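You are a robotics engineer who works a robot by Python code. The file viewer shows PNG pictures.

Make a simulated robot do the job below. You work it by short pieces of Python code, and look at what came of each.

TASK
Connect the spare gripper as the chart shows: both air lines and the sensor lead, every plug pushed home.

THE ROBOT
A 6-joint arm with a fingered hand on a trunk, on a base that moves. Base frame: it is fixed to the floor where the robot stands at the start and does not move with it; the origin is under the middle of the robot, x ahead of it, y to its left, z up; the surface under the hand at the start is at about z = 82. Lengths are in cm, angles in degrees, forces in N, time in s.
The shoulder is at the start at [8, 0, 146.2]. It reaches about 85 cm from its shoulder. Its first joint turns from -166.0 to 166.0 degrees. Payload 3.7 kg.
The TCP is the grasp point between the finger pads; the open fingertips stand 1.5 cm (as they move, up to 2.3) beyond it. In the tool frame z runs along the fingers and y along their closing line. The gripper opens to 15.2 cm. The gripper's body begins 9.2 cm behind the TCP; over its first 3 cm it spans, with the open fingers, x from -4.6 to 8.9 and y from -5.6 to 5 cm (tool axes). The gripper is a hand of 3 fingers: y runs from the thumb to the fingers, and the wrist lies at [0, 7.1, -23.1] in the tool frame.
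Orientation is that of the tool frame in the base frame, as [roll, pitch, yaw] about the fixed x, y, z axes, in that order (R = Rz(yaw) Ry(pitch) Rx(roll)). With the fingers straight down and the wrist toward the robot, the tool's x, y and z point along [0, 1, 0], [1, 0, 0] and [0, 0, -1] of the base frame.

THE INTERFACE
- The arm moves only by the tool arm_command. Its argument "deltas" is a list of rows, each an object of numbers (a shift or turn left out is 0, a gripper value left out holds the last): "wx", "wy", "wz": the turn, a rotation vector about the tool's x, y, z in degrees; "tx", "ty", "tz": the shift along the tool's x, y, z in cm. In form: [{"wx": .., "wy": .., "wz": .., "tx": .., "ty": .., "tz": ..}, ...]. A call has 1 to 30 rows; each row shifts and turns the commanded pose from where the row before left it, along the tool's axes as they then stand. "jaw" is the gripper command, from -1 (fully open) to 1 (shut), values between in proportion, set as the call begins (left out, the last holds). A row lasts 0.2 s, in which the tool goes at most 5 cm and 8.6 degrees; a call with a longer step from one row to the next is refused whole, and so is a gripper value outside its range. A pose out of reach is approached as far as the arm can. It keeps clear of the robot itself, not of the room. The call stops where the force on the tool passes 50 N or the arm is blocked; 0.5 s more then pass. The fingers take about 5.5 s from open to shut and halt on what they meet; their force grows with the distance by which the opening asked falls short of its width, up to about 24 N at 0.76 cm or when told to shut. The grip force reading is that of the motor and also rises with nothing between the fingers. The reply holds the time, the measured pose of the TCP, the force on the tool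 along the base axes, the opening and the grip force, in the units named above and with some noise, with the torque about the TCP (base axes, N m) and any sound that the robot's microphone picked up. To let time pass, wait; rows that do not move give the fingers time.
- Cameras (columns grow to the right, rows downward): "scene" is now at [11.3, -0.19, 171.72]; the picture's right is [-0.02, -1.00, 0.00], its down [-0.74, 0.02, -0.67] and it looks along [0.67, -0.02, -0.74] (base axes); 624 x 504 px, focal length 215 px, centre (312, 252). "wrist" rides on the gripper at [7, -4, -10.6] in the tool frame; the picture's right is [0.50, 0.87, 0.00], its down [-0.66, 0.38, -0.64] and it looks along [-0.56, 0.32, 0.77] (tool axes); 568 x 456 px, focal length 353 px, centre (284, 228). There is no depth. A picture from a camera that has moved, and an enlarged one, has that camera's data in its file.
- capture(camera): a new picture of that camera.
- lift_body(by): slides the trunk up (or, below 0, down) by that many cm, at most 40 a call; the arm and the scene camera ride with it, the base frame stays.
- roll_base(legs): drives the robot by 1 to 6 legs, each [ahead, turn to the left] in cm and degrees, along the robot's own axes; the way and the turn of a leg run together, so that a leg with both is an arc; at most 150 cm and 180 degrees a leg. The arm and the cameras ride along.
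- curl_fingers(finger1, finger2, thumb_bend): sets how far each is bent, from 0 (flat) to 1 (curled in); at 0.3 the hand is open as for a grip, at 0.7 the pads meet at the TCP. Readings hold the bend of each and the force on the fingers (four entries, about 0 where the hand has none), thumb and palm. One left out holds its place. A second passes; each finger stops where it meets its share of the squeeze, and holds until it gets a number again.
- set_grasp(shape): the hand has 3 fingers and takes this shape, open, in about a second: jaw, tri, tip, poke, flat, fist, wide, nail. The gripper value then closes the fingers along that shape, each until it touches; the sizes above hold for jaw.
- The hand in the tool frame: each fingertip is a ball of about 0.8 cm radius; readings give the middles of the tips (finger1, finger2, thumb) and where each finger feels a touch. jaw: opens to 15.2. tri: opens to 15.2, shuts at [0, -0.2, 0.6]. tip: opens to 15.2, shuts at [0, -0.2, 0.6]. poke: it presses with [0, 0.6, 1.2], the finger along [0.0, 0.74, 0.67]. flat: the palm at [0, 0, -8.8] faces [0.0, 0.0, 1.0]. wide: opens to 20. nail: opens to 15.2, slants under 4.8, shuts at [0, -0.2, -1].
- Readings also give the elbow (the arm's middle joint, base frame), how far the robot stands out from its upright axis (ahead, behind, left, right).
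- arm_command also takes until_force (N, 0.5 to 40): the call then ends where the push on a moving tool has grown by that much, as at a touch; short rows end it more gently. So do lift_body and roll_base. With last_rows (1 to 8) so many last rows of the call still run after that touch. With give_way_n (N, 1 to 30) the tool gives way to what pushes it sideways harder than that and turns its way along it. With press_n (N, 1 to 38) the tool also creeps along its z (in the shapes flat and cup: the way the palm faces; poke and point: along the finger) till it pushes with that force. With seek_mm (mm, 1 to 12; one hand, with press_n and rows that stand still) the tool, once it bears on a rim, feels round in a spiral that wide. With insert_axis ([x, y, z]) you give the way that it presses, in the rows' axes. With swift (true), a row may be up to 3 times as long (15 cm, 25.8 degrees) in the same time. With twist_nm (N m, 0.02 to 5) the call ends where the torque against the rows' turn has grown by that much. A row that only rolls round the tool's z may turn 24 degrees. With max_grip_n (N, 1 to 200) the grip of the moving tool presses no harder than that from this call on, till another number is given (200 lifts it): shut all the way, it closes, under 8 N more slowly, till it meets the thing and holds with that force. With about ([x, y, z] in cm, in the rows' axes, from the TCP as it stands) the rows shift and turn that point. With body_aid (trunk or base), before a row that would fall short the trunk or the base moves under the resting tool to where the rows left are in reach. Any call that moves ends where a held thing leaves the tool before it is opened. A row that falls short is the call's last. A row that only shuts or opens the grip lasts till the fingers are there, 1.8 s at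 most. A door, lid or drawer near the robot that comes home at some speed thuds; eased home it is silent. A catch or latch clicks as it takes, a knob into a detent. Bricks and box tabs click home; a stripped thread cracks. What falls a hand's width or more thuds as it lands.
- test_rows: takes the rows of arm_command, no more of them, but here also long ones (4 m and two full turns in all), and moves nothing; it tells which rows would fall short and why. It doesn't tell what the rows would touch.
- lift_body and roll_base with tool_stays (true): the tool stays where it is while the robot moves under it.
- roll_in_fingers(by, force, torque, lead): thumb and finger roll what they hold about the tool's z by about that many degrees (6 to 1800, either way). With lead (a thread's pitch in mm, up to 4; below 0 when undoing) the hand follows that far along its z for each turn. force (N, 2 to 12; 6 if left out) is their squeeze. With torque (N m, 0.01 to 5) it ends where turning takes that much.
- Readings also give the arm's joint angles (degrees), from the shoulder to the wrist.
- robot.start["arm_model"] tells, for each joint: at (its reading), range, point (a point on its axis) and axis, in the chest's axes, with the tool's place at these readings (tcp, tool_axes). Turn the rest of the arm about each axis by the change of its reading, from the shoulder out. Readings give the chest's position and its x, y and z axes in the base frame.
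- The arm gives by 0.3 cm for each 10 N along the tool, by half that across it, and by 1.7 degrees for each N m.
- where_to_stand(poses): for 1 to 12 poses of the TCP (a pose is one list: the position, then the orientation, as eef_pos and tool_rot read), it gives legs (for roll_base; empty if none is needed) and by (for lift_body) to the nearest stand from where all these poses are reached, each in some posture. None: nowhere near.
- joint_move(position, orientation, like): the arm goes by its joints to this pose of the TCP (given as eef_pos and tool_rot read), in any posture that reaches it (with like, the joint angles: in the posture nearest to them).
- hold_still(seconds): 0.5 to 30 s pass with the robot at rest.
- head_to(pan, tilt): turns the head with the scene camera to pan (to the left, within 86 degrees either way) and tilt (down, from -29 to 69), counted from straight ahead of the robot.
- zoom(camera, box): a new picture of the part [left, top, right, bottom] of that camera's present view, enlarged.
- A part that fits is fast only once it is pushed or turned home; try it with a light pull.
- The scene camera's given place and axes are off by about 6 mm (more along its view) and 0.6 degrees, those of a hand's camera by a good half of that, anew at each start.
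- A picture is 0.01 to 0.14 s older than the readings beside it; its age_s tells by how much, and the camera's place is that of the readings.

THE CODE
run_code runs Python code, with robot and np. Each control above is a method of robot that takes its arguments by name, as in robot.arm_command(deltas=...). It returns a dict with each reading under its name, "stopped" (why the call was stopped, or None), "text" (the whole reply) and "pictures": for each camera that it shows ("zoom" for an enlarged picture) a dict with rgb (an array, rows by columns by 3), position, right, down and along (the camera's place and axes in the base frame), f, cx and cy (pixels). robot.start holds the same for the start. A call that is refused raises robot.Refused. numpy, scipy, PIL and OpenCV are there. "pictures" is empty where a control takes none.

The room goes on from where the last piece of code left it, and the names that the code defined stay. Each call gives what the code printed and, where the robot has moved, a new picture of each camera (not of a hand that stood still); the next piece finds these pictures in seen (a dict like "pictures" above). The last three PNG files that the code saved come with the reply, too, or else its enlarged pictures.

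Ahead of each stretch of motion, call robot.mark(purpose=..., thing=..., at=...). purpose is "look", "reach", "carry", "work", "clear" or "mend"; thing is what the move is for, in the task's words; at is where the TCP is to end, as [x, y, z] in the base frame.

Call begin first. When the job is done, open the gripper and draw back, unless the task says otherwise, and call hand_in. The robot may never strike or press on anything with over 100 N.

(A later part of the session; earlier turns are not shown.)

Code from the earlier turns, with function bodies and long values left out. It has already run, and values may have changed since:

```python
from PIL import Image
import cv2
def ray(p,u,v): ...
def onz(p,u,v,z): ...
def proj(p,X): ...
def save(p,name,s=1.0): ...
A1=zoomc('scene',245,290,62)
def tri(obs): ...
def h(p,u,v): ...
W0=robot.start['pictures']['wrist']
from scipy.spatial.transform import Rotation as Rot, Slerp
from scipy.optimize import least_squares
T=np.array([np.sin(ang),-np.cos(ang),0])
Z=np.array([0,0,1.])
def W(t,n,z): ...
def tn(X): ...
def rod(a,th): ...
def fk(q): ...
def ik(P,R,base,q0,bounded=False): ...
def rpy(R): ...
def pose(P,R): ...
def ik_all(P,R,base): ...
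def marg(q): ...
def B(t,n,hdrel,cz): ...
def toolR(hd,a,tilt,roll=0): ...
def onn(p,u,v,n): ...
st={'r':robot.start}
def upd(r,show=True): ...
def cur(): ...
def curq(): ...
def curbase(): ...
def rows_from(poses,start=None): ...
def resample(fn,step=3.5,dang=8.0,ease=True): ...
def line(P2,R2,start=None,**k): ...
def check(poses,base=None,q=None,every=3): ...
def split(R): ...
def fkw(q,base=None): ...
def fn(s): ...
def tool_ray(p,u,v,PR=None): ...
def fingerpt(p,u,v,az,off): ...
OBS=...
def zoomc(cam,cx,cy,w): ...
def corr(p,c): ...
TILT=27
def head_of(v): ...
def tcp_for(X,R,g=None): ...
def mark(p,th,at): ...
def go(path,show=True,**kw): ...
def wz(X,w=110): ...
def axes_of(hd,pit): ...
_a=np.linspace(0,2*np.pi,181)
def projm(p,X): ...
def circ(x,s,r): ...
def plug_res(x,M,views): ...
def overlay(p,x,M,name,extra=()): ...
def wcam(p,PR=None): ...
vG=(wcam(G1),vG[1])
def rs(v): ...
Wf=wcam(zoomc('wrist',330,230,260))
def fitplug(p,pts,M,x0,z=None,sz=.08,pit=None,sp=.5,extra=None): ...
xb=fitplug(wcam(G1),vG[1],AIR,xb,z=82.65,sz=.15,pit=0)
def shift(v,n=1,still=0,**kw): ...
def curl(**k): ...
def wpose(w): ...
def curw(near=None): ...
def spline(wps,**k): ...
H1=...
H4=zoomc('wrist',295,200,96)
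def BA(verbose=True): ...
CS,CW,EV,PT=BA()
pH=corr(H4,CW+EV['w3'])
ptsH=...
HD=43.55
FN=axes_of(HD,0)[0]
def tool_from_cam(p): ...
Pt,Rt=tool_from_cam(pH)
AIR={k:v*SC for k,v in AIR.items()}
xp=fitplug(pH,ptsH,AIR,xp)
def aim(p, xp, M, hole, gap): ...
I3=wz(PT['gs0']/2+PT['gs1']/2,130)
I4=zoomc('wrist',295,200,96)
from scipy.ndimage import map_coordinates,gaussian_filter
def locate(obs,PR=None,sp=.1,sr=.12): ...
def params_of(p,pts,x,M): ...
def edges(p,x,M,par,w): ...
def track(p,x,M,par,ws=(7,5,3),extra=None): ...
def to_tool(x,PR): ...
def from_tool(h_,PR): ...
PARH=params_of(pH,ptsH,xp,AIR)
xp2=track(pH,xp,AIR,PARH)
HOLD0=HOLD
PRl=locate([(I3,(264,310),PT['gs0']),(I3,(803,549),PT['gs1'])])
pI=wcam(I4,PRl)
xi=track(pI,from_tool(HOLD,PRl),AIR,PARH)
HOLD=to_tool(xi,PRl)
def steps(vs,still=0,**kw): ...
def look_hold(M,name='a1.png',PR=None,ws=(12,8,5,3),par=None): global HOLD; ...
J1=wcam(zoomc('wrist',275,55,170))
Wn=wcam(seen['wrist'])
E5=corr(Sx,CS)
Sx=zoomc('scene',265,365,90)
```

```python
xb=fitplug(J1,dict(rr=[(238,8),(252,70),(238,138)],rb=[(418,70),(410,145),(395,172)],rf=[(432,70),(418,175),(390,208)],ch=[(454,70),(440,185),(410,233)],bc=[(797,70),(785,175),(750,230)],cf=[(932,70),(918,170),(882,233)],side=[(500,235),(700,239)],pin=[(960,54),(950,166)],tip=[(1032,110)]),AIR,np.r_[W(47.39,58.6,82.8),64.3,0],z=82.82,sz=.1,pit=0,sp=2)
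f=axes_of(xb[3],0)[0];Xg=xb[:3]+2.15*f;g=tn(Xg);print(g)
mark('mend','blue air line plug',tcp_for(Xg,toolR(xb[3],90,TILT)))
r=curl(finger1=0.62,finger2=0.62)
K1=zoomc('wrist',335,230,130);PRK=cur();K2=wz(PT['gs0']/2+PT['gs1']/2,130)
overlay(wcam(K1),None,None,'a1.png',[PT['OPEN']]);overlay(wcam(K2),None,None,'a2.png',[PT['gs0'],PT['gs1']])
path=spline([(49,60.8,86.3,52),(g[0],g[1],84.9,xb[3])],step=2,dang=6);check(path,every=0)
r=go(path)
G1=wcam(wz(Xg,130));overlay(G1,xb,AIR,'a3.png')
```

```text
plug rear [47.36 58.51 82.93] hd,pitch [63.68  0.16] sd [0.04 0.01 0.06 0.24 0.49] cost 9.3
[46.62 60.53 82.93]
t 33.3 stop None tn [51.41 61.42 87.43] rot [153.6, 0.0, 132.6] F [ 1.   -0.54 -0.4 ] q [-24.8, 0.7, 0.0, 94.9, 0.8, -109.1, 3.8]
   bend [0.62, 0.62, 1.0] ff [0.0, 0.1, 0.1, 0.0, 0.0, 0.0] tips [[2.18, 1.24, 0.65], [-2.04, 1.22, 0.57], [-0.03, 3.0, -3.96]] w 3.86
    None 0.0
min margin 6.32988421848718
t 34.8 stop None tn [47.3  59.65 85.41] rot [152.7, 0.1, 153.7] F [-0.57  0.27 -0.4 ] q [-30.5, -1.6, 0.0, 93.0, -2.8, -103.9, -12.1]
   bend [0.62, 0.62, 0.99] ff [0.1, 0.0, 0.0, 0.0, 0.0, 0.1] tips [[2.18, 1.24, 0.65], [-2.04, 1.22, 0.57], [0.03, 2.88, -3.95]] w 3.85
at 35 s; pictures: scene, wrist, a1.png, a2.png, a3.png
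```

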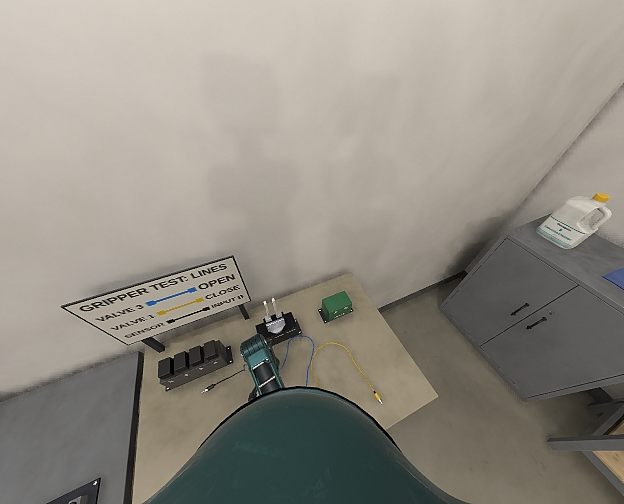

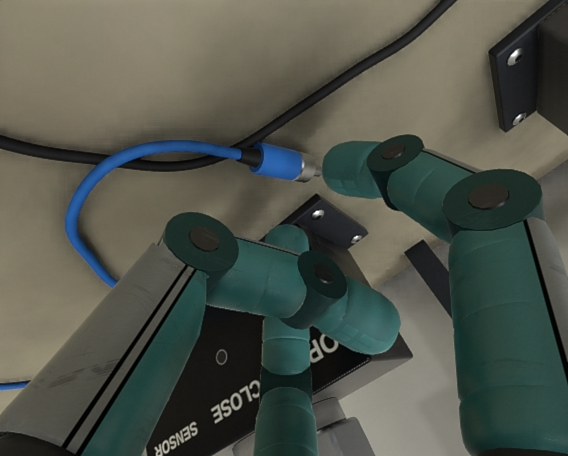

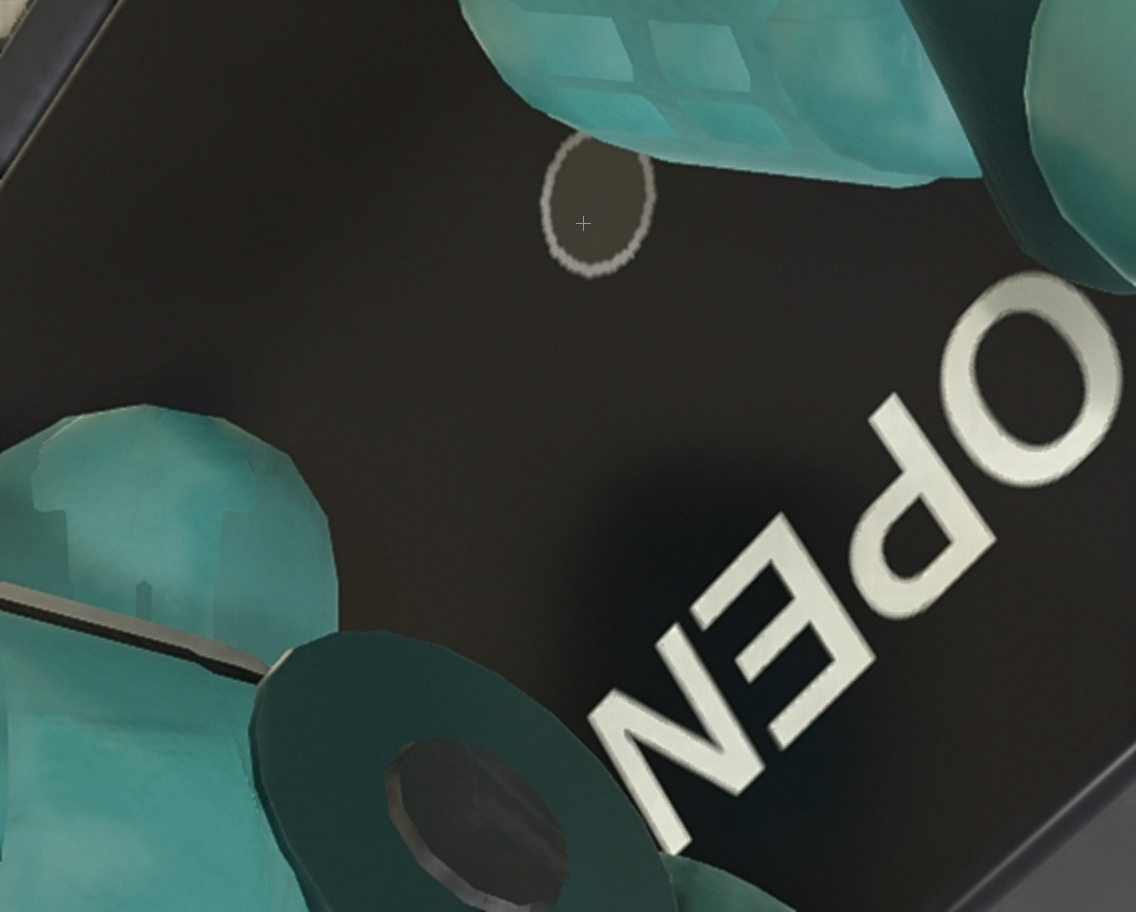

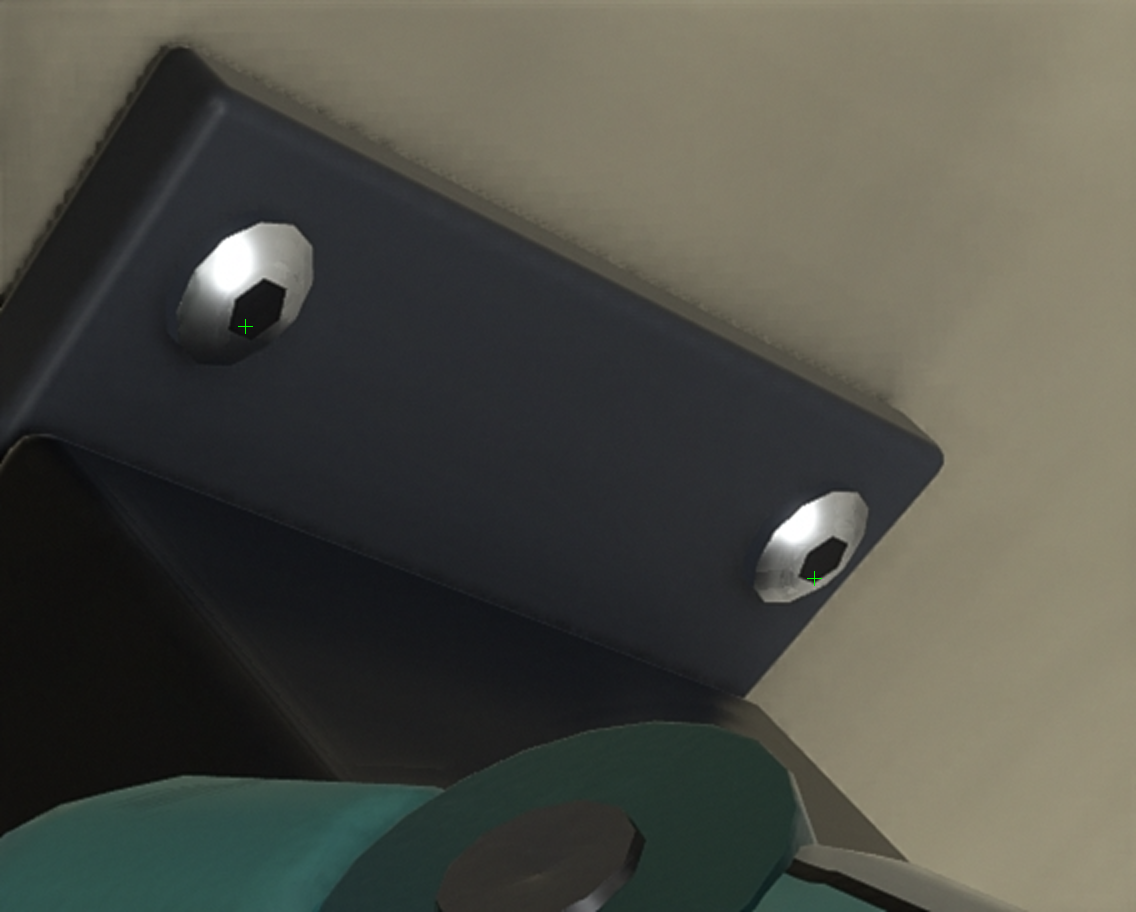

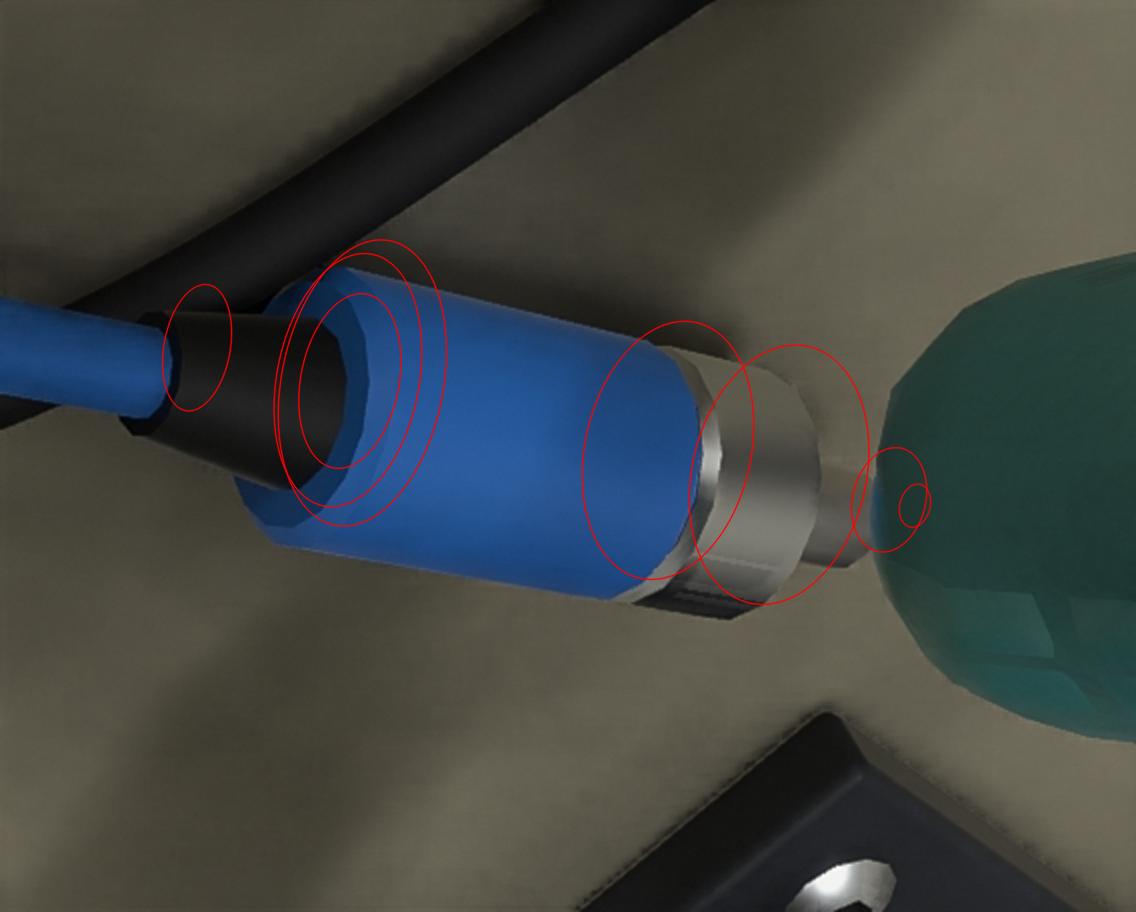

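```python
OBS['OPEN']+=[('w4',)+h(K1,598,200)];OBS['gs0']+=[('w4',)+h(K2,257,309),('w5',)+h(I3,264,310)];OBS['gs1']+=[('w4',)+h(K2,823,559),('w5',)+h(I3,803,549)]
L1=zoomc('wrist',222,357,96);L2=zoomc('wrist',338,226,96);L3=zoomc('wrist',518,88,120)
def mosaic(ps,name,Xs=None,half=110):
    ims=[]
    for p,c in ps:
        im=cv2.resize(p['rgb'],None,fx=2,fy=2,interpolation=cv2.INTER_CUBIC)
        cv2.drawMarker(im,(int(round(c[0])),int(round(c[1]))),(0,255,0),cv2.MARKER_CROSS,10,1)
        ims.append(cv2.getRectSubPix(im,(2*half,2*half),(float(c[0]),float(c[1]))))
    Image.fromarray(np.hstack(ims)).save(name)
def blob(p,c,half=45):
    # centre (in 2x pixels) of the dark area enclosed by a bright rim nearest to c
    g=cv2.resize(cv2.cvtColor(p['rgb'],cv2.COLOR_RGB2GRAY),None,fx=2,fy=2,interpolation=cv2.INTER_CUBIC);best=[]
    for th in range(35,150,8):
        n,lab,stt,cen=cv2.connectedComponentsWithStats((g<th).astype(np.uint8),connectivity=4)
        for i in range(1,n):
            if 350<stt[i,4]<22000 and np.linalg.norm(cen[i]-c)<half and stt[i,4]/(stt[i,2]*stt[i,3])>.52: best.append(cen[i]+.5)
    return np.median(best,0) if best else None
def find(p,X,half=60,PR=None): return blob(p,proj(wcam(p,PR),X)*2,half)
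fs=[(L1,find(L1,PT['CLOSE'])),(L2,find(L2,PT['gs0'])),(L2,find(L2,PT['gs1']))];print([f[1] for f in fs])
mosaic(fs,'a1.png');save(L3,'a2.png',2)
for k,(p,c) in zip(('CLOSE','gs0','gs1'),fs): OBS[k].append(('w6',)+h(p,*c))
CS,CW,EV,PT=BA(False);print(EV,[tn(PT[k]) for k in ('OPEN','CLOSE','gs0','gs1','b1r')])
PRk=tool_from_cam(corr(K1,CW+EV['w4']));PRi=tool_from_cam(corr(I3,CW+EV['w5']));xi=track(wcam(I4,PRi),xi,AIR,PARH,(12,8,5,3));hi=to_tool(xi,PRi);print(hi)
for PR in (PRi,PRk):
    x=from_tool(hi,PR);print(tn(PR[0]),tn(x[:3]+AIR['tip'][0]*axes_of(*x[3:])[0]-PT['OPEN']))
```

```text
[array([563.74, 456.5 ]), None, array([800.41, 632.08])]
Traceback (most recent call last):
  File "code36", line 20, in <module>
    mosaic(fs,'a1.png');save(L3,'a2.png',2)
    ~~~~~~^^^^^^^^^^^^^
  File "code36", line 7, in mosaic
    cv2.drawMarker(im,(int(round(c[0])),int(round(c[1]))),(0,255,0),cv2.MARKER_CROSS,10,1)
                                 ~^^^
TypeError: 'NoneType' object is not subscriptable
at 35 s; pictures: 100_zoom.png, 101_zoom.png, 102_zoom.png
```

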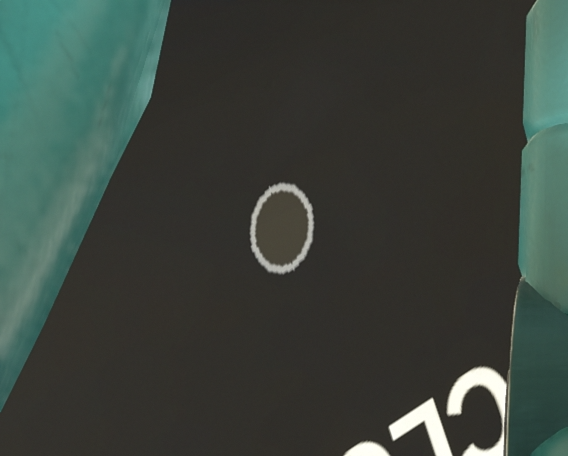

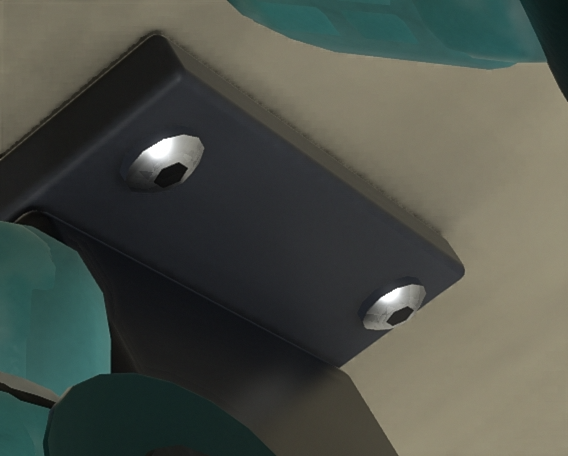

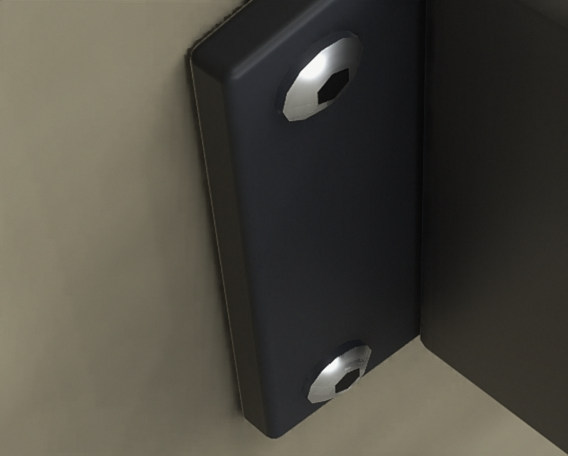

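```python
fs[1]=(L2,np.array([341,351]))
for k,(p,c) in zip(('CLOSE','gs0','gs1'),fs): OBS[k].append(('w6',)+h(p,*c))
OBS['vs0']=[('s0',)+h(A1,1113,381),('s2',OBS['gs0'][1][1],141/2,558/2),('w6',L3,334,88)]
CS,CW,EV,PT=BA(False);print(EV,[tn(PT[k]) for k in ('OPEN','CLOSE','gs0','gs1','b1r','vs0')])
PRk=tool_from_cam(corr(K1,CW+EV['w4']));PRi=tool_from_cam(corr(I3,CW+EV['w5']));xi2=track(wcam(I4,PRi),from_tool(HOLD0,PRi),AIR,PARH,(12,8,5,3));hi=to_tool(xi2,PRi);print(hi)
for PR in (PRi,PRk):
    x=from_tool(hi,PR);print(tn(PR[0]),tn(x[:3]+AIR['tip'][0]*axes_of(*x[3:])[0]-PT['OPEN']))
PR6=tool_from_cam(corr(L1,CW+EV['w6']));p6=wcam(G1,PR6)
xb=fitplug(p6,dict(rr=[(158,312),(181,360),(165,418),(135,436)],rb=[(330,330),(347,380),(325,465),(292,490)],rf=[(340,290),(369,380),(345,480),(280,527)],ch=[(345,267),(392,380),(365,490),(280,545)],bc=[(660,350),(700,440),(680,545),(625,592)],cf=[(790,378),(821,470),(795,575),(730,619)],side=[(400,282),(620,336),(330,553),(560,590)],pin=[(845,470),(825,565)]),AIR,xb)
```

```text
scene [ 0.29 -0.24  0.25  0.28  0.26  0.07] wrist [-0.09  0.08  0.39 -0.21 -0.17 -0.19] +- [0.05 0.05 0.06 0.11 0.13 0.1 ] cost 18.55764407136567
{'s0': array([-0.01,  0.01,  0.05,  0.08, -0.01,  0.01]), 's1': array([ 0.  , -0.  ,  0.  , -0.03,  0.03, -0.02]), 's2': array([ 0.02, -0.01, -0.05, -0.03, -0.  ,  0.01]), 'w0': array([-0.01, -0.03,  0.  ,  0.02, -0.03, -0.01]), 'w1': array([ 0.06,  0.04,  0.03, -0.04,  0.06, -0.  ]), 'w2': array([-0.06, -0.09, -0.03,  0.04, -0.03, -0.  ]), 'w3': array([ 0.01, -0.02, -0.02,  0.01, -0.02,  0.02]), 'w4': array([-0.03,  0.02, -0.02, -0.01, -0.  ,  0.01]), 'w5': array([ 0.04,  0.04,  0.03, -0.01,  0.01, -0.  ]), 'w6': array([ 0.05, -0.01, -0.03, -0.03,  0.01, -0.04])} [array([51.52, 64.58, 86.64]), array([56.31, 64.6 , 86.63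]), array([47.84, 65.42, 83.  ]), array([47.82, 70.75, 83.03]), array([40.51, 37.9 , 82.81]), array([36.38, 65.42, 83.  ])]
plug rear [51.31 59.6  86.85] hd,pitch [42.79 -0.99] n 36 cost 3.1 tip [51.37 64.07 86.78]
(array([ 0.07, -1.2 ,  0.31]), array([0.01, 0.89, 0.46]))
[51.4  60.53 87.67] [-0.15 -0.51  0.14]
[51.45 61.27 87.48] [-0.1   0.24 -0.04]
plug rear [47.49 58.54 82.74] hd,pitch [64.61  1.29] sd [0.06 0.03 0.07 0.35 0.49] cost 9.5
at 35 s; pictures: none, as the robot has not moved
```

```python
I0=(np.zeros(3),np.eye(3))
def fitball(p,pts,az,r=None):
    q=wcam(p,I0);e=np.array([np.cos(np.radians(az)),np.sin(np.radians(az)),0])
    def rs(v):
        C=v[0]*e+v[1]*Z;o=[]
        for uv in pts:
            a,d=ray(q,uv[0]/2,uv[1]/2);o.append(np.linalg.norm(np.cross(C-a,d))-(r or v[2]))
        return o
    s=least_squares(rs,[2,.6,.9]);return s.x,np.abs(s.fun).max()
print('open  (2.78,.6)',fitball(Wf,[(712,44),(660,53),(615,75),(582,115),(571,180),(585,235),(620,267),(675,288)],30))
print('pinch (1.36,.87)',fitball(H1,[(543,95),(455,114),(390,140),(330,203),(314,270),(318,345),(345,410),(425,478)],30))
print('shut  (.85,.6)',fitball(p,[(700,20),(550,55),(480,93),(402,187),(383,290),(388,390),(440,490),(540,570)],30) if False else '')
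pp=dict(H4);pp['f']=H4['f']*96/104;pp['cx']=(284-248)*568/104;pp['cy']=(228-(200-104*456/568/2))*568/104
print('shut  (.85,.6)',fitball(pp,[(700,20),(550,55),(480,93),(402,187),(383,290),(388,390),(440,490),(540,570)],30))
def fp(p,u,v,az,off):
    o,d=ray(wcam(p,I0),u,v);e=np.array([np.cos(np.radians(az)),np.sin(np.radians(az)),0]);m=np.cross(Z,e);m*=np.sign(m@o)
    X=o+d*(off-o@m)/(d@m);return np.array([X@e,X[2]])
for nm,a,b in [('r3.25',(519,191),(419,141)),('r2.78',(501,194),(404,147)),('pinch',(433,211),(357,167)),('shut',(425,213),(343,177))]: print(nm,fp(W0,*a,30,1.15),fp(W0,*b,30,1.05))
print('thumb 3.25',fp(W0,42,187,270,1.15),fp(W0,171,157,270,1.05))
M1=zoomc('wrist',360,315,110);M2=zoomc('wrist',360,168,110)
for m,n in ((M1,'a1.png'),(M2,'a2.png')): save(np.clip(m['rgb'].astype(float)*1.8,0,255).astype(np.uint8),n,1.5)
```

```text
open  (2.78,.6) (array([2.86, 0.65, 0.97]), np.float64(0.019021366504083592))
pinch (1.36,.87) (array([1.47, 0.89, 0.96]), np.float64(0.03661566906265379))
shut  (.85,.6) 
shut  (.85,.6) (array([0.91, 0.67, 0.97]), np.float64(0.021724506318540615))
r3.25 [ 5.79 -4.63] [ 4.77 -1.31]
r2.78 [ 5.5  -4.53] [ 4.35 -1.27]
pinch [ 4.24 -4.26] [ 2.95 -1.17]
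shut [ 4.08 -4.23] [ 2.48 -1.35]
thumb 3.25 [ 6.08 -4.76] [ 4.28 -1.81]
at 35 s; pictures: a1.png, a2.png
```

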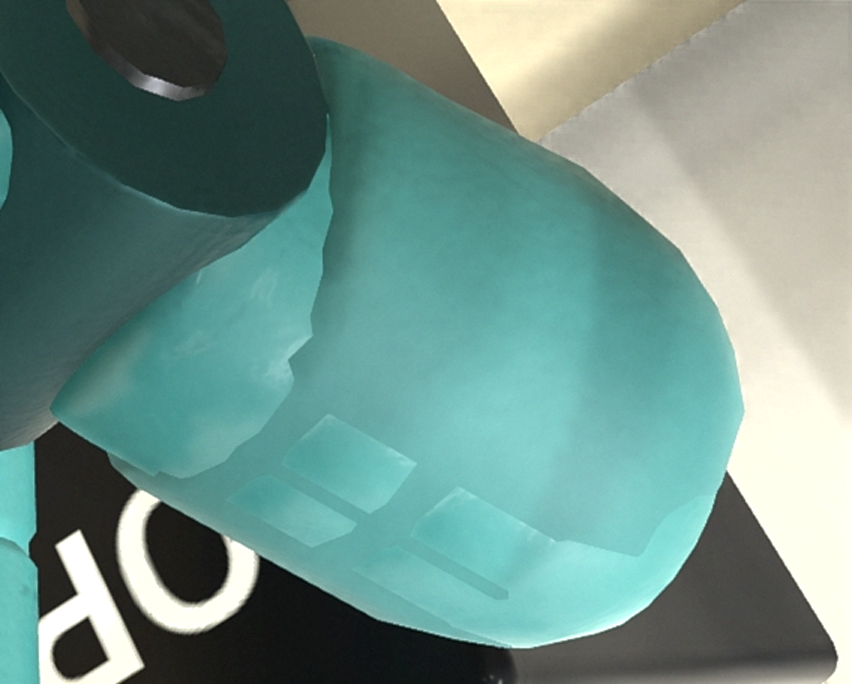

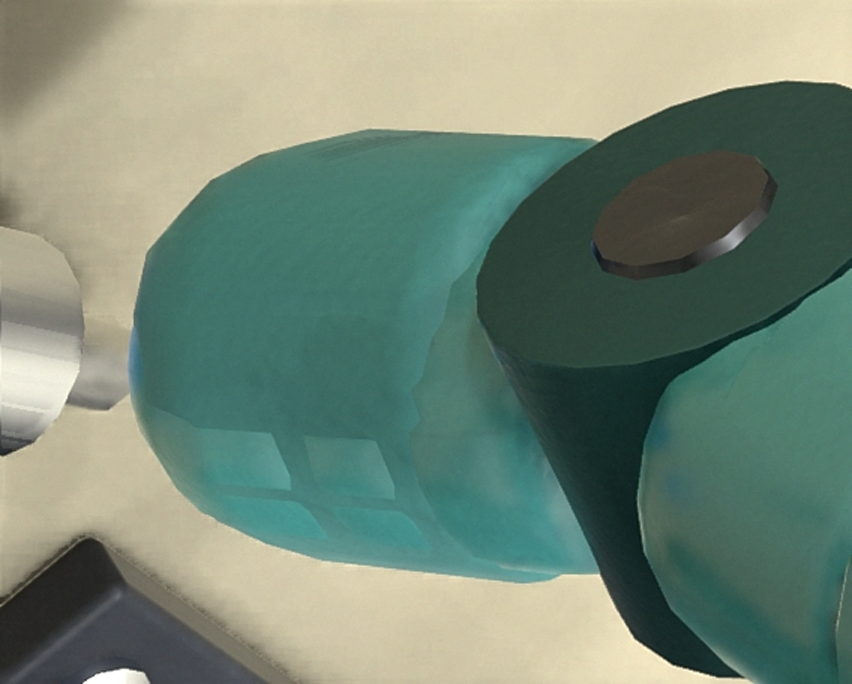

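```python
def rel(PRtrue,P2,R2):
    P,R=cur();Pt,Rt=PRtrue;return P+R@Rt.T@(P2-Pt),R@Rt.T@R2
def descend(xb,s,PR=None,back=.3,tilt=None):
    f=axes_of(xb[3],0)[0];Xg=xb[:3]+s*f;Xg[2]=82.8;Rg=toolR(xb[3],90,tilt or TILT)
    Pg,Rg=rel(PR or cur(),tcp_for(Xg,Rg),Rg);P,R=cur();H=P[2]-Pg[2]
    n=max(2,int(np.ceil((H-.5)/.48)));hs=list(np.linspace(H,.5,n+1)[1:])+[.3,.18,.08,-.02,-.12,-.22,-.32,-.42,-.52];hs.append(hs[-1]+back);path=[]
    for i,z in enumerate(hs):
        w=min(1,(i+1)/max(1,n-1));Q=P+(Pg-P)*w;Q[2]=Pg[2]+z
        path.append((Q,R@Rot.from_rotvec(Rot.from_matrix(R.T@Rg).as_rotvec()*w).as_matrix()))
    r=go(path,until_force=2.5,last_rows=1);print('fk',tn(fkw(curq())[0]));return r
r=descend(xb,2.15,PR6)
r=curl(finger1=0.8,finger2=0.8);print(r['mean force'],'fk',tn(fkw(curq())[0]))
HOLD=(HOLD0[0]-.25*HOLD0[1],HOLD0[1]);p,x=look_hold(AIR,ws=(20,14,8,5,3))
```

```text
t 38.5 stop None tn [47.   59.69 83.34] rot [153.2, -0.3, 154.6] F [-0.37  0.63 -0.7 ] q [-30.5, -0.7, 0.0, 87.5, -2.7, -99.8, -12.9]
   bend [0.62, 0.62, 1.0] ff [0.0, 0.0, 0.0, 0.1, 0.0, 0.0] tips [[2.03, 1.24, 0.6], [-2.09, 1.19, 0.6], [0.03, 2.88, -3.95]] w 3.81
    ['a touch in row 12; it went on from row 14']
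fk [47.26 59.47 83.39]
t 39.6 stop None tn [46.99 59.7  83.35] rot [153.2, -0.3, 154.6] F [ 0.02 -0.71  0.9 ] q [-30.5, -0.7, 0.0, 87.5, -2.7, -99.8, -12.9]
   bend [0.7, 0.69, 1.0] ff [9.6, 9.6, 0.0, 0.1, 0.1, 0.1] tips [[1.08, 0.54, 0.18], [-1.05, 0.71, 0.34], [0.03, 2.88, -4.34]] w 3.67
    [[0.6, 0.79, 1.04], [-0.73, 0.95, 1.07], None] 9.9
[-0.05, 0.03, 0.25] fk [47.24 59.47 83.4 ]
plug rear [47.1  57.51 83.49] hd,pitch [66.69 -6.6 ] n 27 cost 5.9 tip [45.35 61.6  82.97]
hold [ 0.68 -1.8  -1.06] [0.036, 0.834, 0.55]
at 40 s; pictures: scene, wrist, a1.png
```

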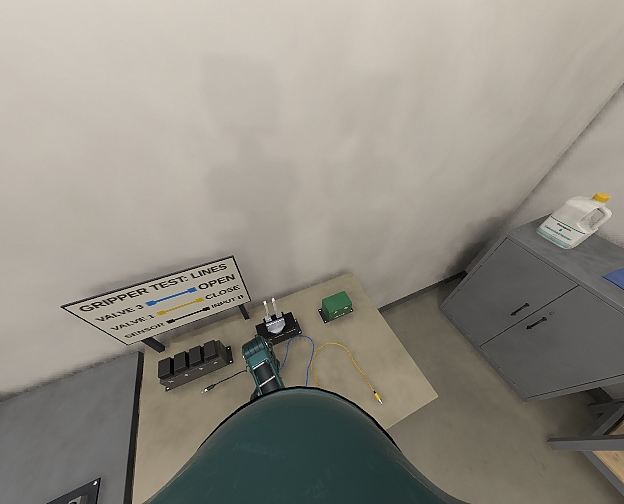

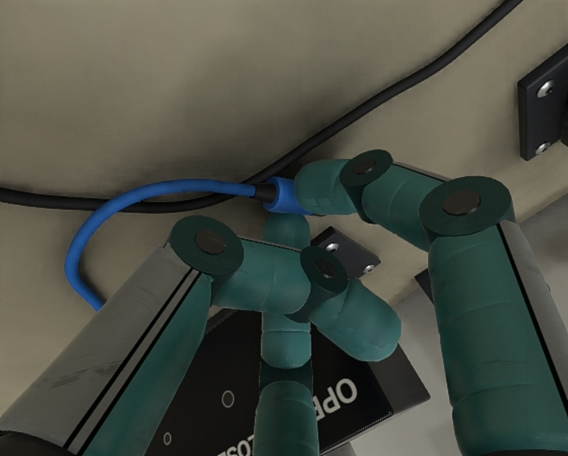

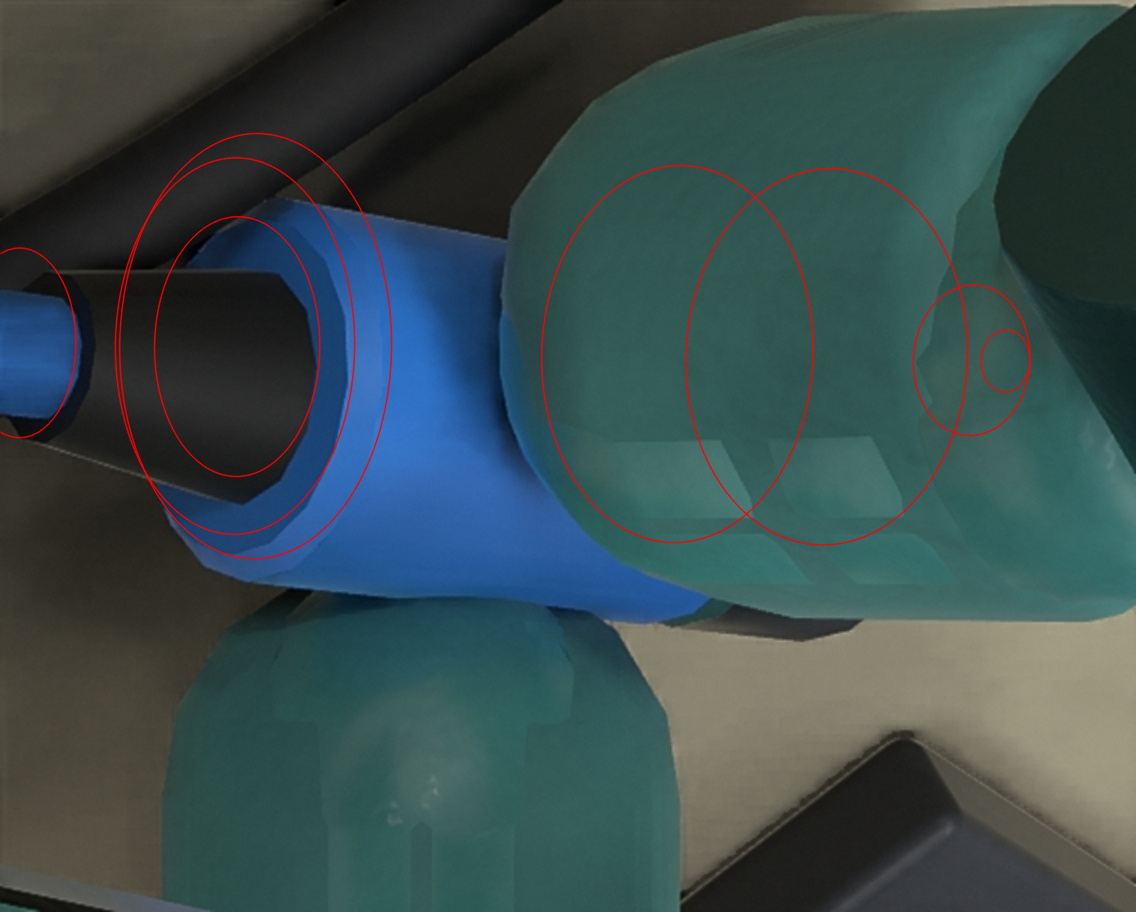

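```python
ptsN=dict(rr=[(48,272),(85,295),(96,340),(80,405),(38,441)],rb=[(280,274),(308,310),(318,365),(305,430),(282,478),(245,503)],rf=[(275,222),(322,262),(345,330),(343,410),(310,490),(255,540)],ch=[(280,198),(360,255),(383,350),(372,450),(325,535),(250,581),(200,562)],side=[(350,211),(480,235),(400,598),(600,619)],bc=[(706,603),(688,616)],cf=[(858,624),(845,632)])
x=fitplug(p,ptsN,AIR,xb);HOLD=to_tool(x,cur());print(HOLD,'mid',HOLD[0]+2.15*HOLD[1]);overlay(p,x,AIR,'a1.png')
def relc(pts):
    o,f=HOLD;up=np.cross(f,[1,0,0]);up*=np.sign(-up[2]);up/=np.linalg.norm(up);lat=np.cross(up,f)
    for c in pts:
        if c is not None: d=np.array(c)-o;print('  s,lat,up',np.array([d@f,d@lat,d@up]))
relc(st['r']['touch']);relc(st['r']['fingertips'][:2])
print(fp(W0,462,204,30,1.15),fp(W0,366,166,30,1.05),fitball(p,[(800,18),(665,60),(590,105),(512,208),(500,320),(505,410),(545,490),(620,562)],30))
print('0.62',fp(W0,489,197,30,1.15),fp(W0,394,152,30,1.05))
print('thumb',fp(W0,208,242,270,1.15),fp(W0,325,272,270,1.05))
```

```text
plug rear [47.45 58.49 82.69] hd,pitch [64.14  0.48] sd [0.05 0.03 0.05 0.47 0.4 ] cost 6.2
(array([ 0.  , -1.45,  0.  ]), array([-0.01,  0.9 ,  0.44])) mid [-0.01  0.47  0.95]
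  s,lat,up [2.47 0.62 0.06]
  s,lat,up [ 2.63 -0.71  0.11]
  s,lat,up [1.86 1.09 0.72]
  s,lat,up [ 2.1  -1.04  0.65]
[ 4.8  -4.39] [ 3.21 -1.33] (array([1.35, 0.28, 0.97]), np.float64(0.02181725225912423))
0.62 [ 5.3  -4.48] [ 4.06 -1.28]
thumb [ 2.77 -4.48] [-0.55 -3.76]
at 40 s; pictures: a1.png
```

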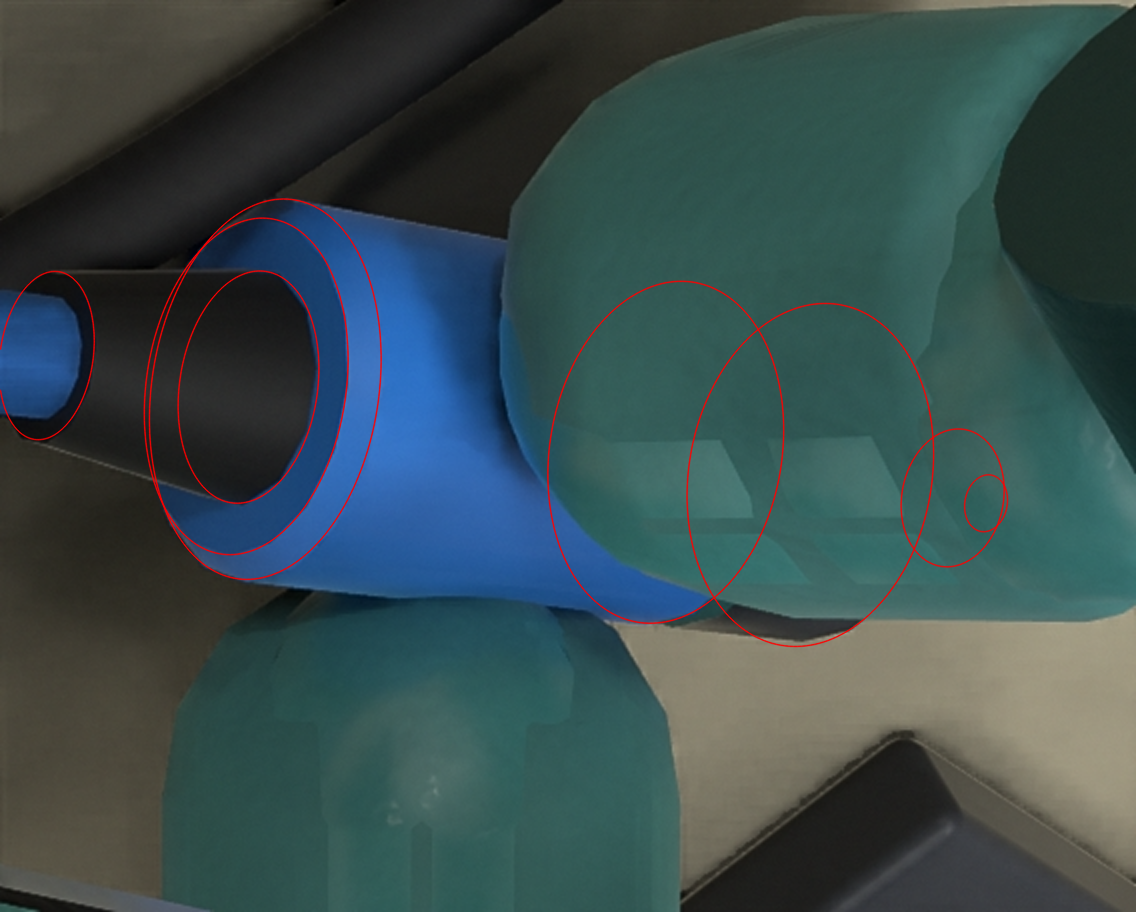

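```python
r=curl(finger1=0.555,finger2=0.555)
f=axes_of(64.3,0)[0]
r=steps([.11*f-.2*Z,.11*f-.15*Z]+[-.1*Z]*5+[0.04*Z],until_force=2.5,last_rows=1)
r=curl(finger1=1.0,finger2=1.0);print(r['mean force'],'fk',tn(fkw(curq())[0]))
p=wcam(zoomc('wrist',295,210,104));save(p,'a1.png',2)
```

```text
t 40.9 stop None tn [47.   59.69 83.33] rot [153.2, -0.3, 154.6] F [0.05 0.64 0.3 ] q [-30.5, -0.7, 0.0, 87.5, -2.7, -99.8, -12.9]
   bend [0.55, 0.55, 1.0] ff [0.0, 0.0, 0.0, 0.0, 0.1, 0.1] tips [[3.24, 1.82, 0.58], [-3.21, 1.79, 0.58], [0.04, 2.79, -4.22]] w 4.37
    None 0.0
t 43.2 stop None tn [46.99 59.89 82.85] rot [153.2, -0.3, 154.6] F [-0.15  0.42 -0.3 ] q [-30.4, -0.1, 0.0, 85.8, -2.7, -98.7, -13.0]
   bend [0.55, 0.55, 1.0] ff [0.0, 0.0, 0.0, 0.1, 0.1, 0.1] tips [[3.28, 1.92, 0.65], [-3.21, 1.79, 0.58], [0.05, 2.96, -4.0]] w 4.22
    ['a touch in row 7; it went on from row 8'] 
t 44.5 stop None tn [46.96 59.85 82.84] rot [153.3, -0.4, 154.7] F [-1.2  -0.24  0.7 ] q [-30.4, -0.1, 0.0, 85.8, -2.7, -98.7, -12.9]
   bend [0.7, 0.7, 1.0] ff [10.8, 10.6, 0.0, 0.0, 0.1, 0.0] tips [[1.1, 0.57, -0.03], [-1.1, 0.7, 0.03], [0.0, 2.89, -4.09]] w 3.31
    [[0.66, 0.69, 0.39], [-0.68, 0.65, 0.43], None] 11.0
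[0.04, 0.3, 0.4] fk [47.27 59.74 82.94]
at 44 s; pictures: scene, wrist, a1.png
```

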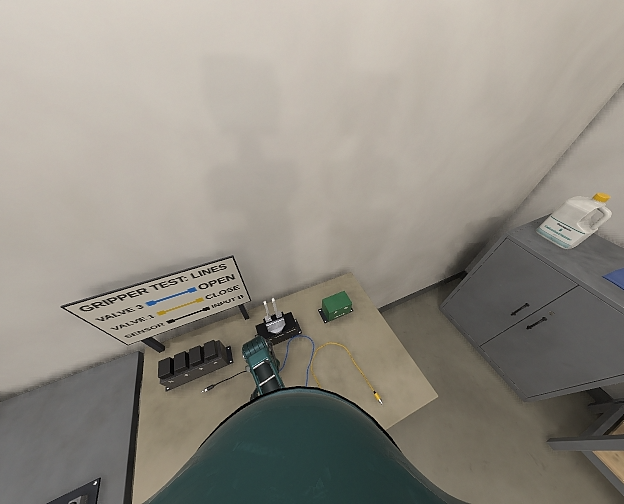

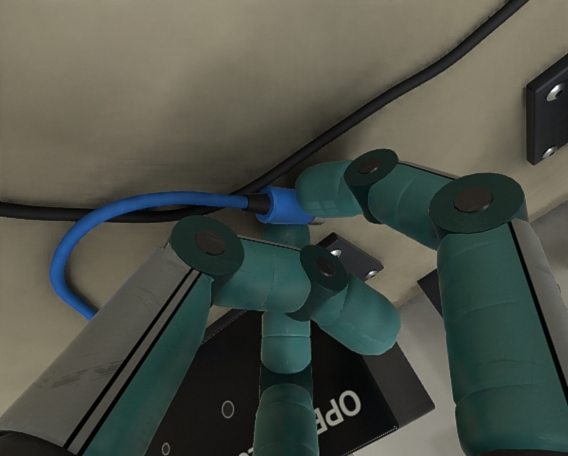

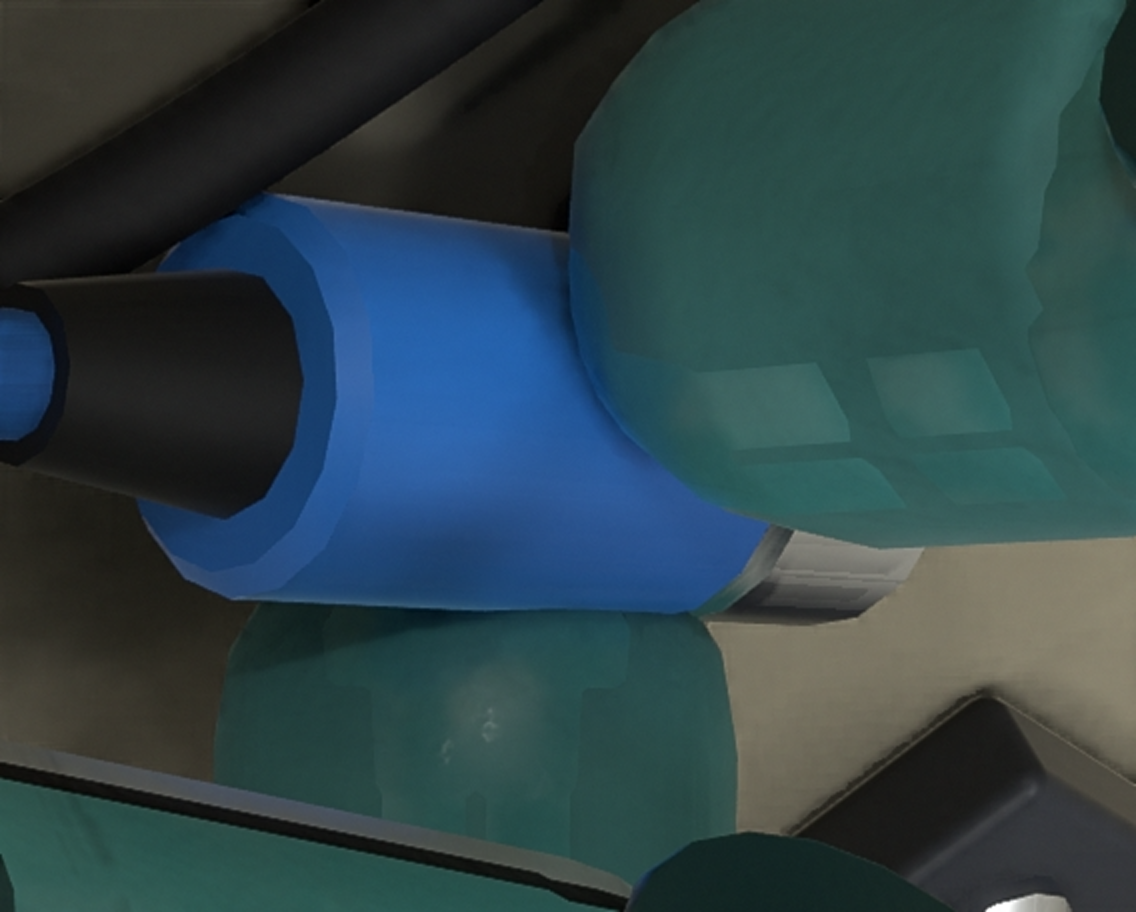

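```python
ptsN=dict(rr=[(22,284),(55,305),(69,355),(58,420),(18,465)],rb=[(262,277),(293,320),(303,380),(292,440),(265,498),(228,518)],rf=[(265,222),(312,268),(334,340),(330,440),(290,525),(232,569)],ch=[(272,195),(345,248),(373,350),(362,455),(310,555),(235,599),(185,577),(185,240)],side=[(350,205),(540,229),(300,604),(650,612)],bc=[(765,530),(740,576),(705,604)],cf=[(922,552),(905,582),(862,614)])
x=fitplug(p,ptsN,AIR,xb);HOLD=to_tool(x,cur());print(HOLD,'mid',HOLD[0]+2.15*HOLD[1]);relc(st['r']['touch']);relc(st['r']['fingertips'][:2])
PARH=params_of(p,ptsN,x,AIR);HOLD1=HOLD
G=np.array([0,0.65,0.0])
def look_hold(M,name='a1.png',PR=None,ws=(10,7,5,3),par=None,pic=None):
    global HOLD
    PR=PR or cur();p=wcam(pic or zoomc('wrist',290,208,104),PR)
    ex=lambda v:[(PR[1].T@(v[:3]+2.2*axes_of(*v[3:])[0]-PR[0]))[0]/.04]
    x=track(p,from_tool(HOLD,PR),M,par or PARH,ws,ex);HOLD=to_tool(x,PR);print('hold',HOLD[0],HOLD[1].round(3).tolist());overlay(p,x,M,name);return p,x
P2,R2=aim(p,x,AIR,PT['OPEN'],1.0);g=tn(P2+R2@G);w0=curw();print(g,w0)
def wp_of(P,R,near=HD):
    s=least_squares(lambda v:Rot.from_matrix(toolR(v[0],90,v[1],v[2]).T@R).as_rotvec(),[near,TILT,0]).x;return tuple(np.r_[tn(P+R@G),s,0])
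mark('carry','blue air line plug',P2)
path=spline([(w0[0]+.3,w0[1]-.1,85,w0[3]-2),(50,60.3,86.8,48),wp_of(P2,R2)],step=1.5,dang=5);check(path,every=0)
r=go(path+[path[-1]])
p,x=look_hold(AIR)
I3=wz(PT['gs0']/2+PT['gs1']/2,130);I5=zoomc('wrist',370,250,110)
overlay(wcam(I3),None,None,'a2.png',[PT['gs0'],PT['gs1']])
pk=corr(K1,CW+EV['w4'])
def onface(p,u,v,X0):
    o,d=ray(p,u/2,v/2);return o+d*((X0-o)@FN)/(d@FN)
for k,uv in dict(oE1=(781,512),oE2=(876,658),oN1=(587,716),oP1=(895,392)).items(): PT[k]=onface(pk,*uv,PT['OPEN'])
overlay(wcam(I5),None,None,'a3.png',[PT[k] for k in('oE1','oE2','oN1','oP1','CLOSE')])
```

```text
plug rear [47.64 58.13 82.83] hd,pitch [64.86 -1.7 ] sd [0.05 0.02 0.04 0.37 0.31] cost 6.9
(array([-0.01, -1.66, -0.83]), array([0.  , 0.88, 0.48])) mid [-0.01  0.23  0.19]
  s,lat,up [2.65 0.66 0.05]
  s,lat,up [ 2.63 -0.68 -0.01]
  s,lat,up [2.35 1.1  0.36]
  s,lat,up [ 2.48 -1.1   0.37]
tip-hole [-5.51 -2.29 -3.93] angle 20.9
[51.52 61.53 87.01] [46.75 60.4  83.13 64.7  26.7   0.4   0.  ]
min margin 8.347597384428127
t 46.2 stop None tn [51.56 60.97 86.68] rot [151.3, 0.2, 133.3] F [-0.5  0.2 -0.3] q [-24.8, -1.3, 0.0, 95.1, 0.4, -105.3, 3.0]
   bend [0.7, 0.7, 1.0] ff [10.8, 10.7, 0.0, 0.0, 0.1, 0.0] tips [[1.1, 0.57, -0.03], [-1.1, 0.7, 0.03], [0.02, 2.9, -4.22]] w 3.4
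    ['touch: [[0.57, 0.71, 0.41], [-0.66, 0.7, 0.44], -]']
plug rear [51.56 59.1  86.62] hd,pitch [43.64  0.23] n 36 cost 4.1 tip [51.55 63.58 86.64]
hold [-0.01 -1.67 -0.84] [0.006, 0.879, 0.477]
at 46 s; pictures: scene, wrist, a1.png, a2.png, a3.png
```

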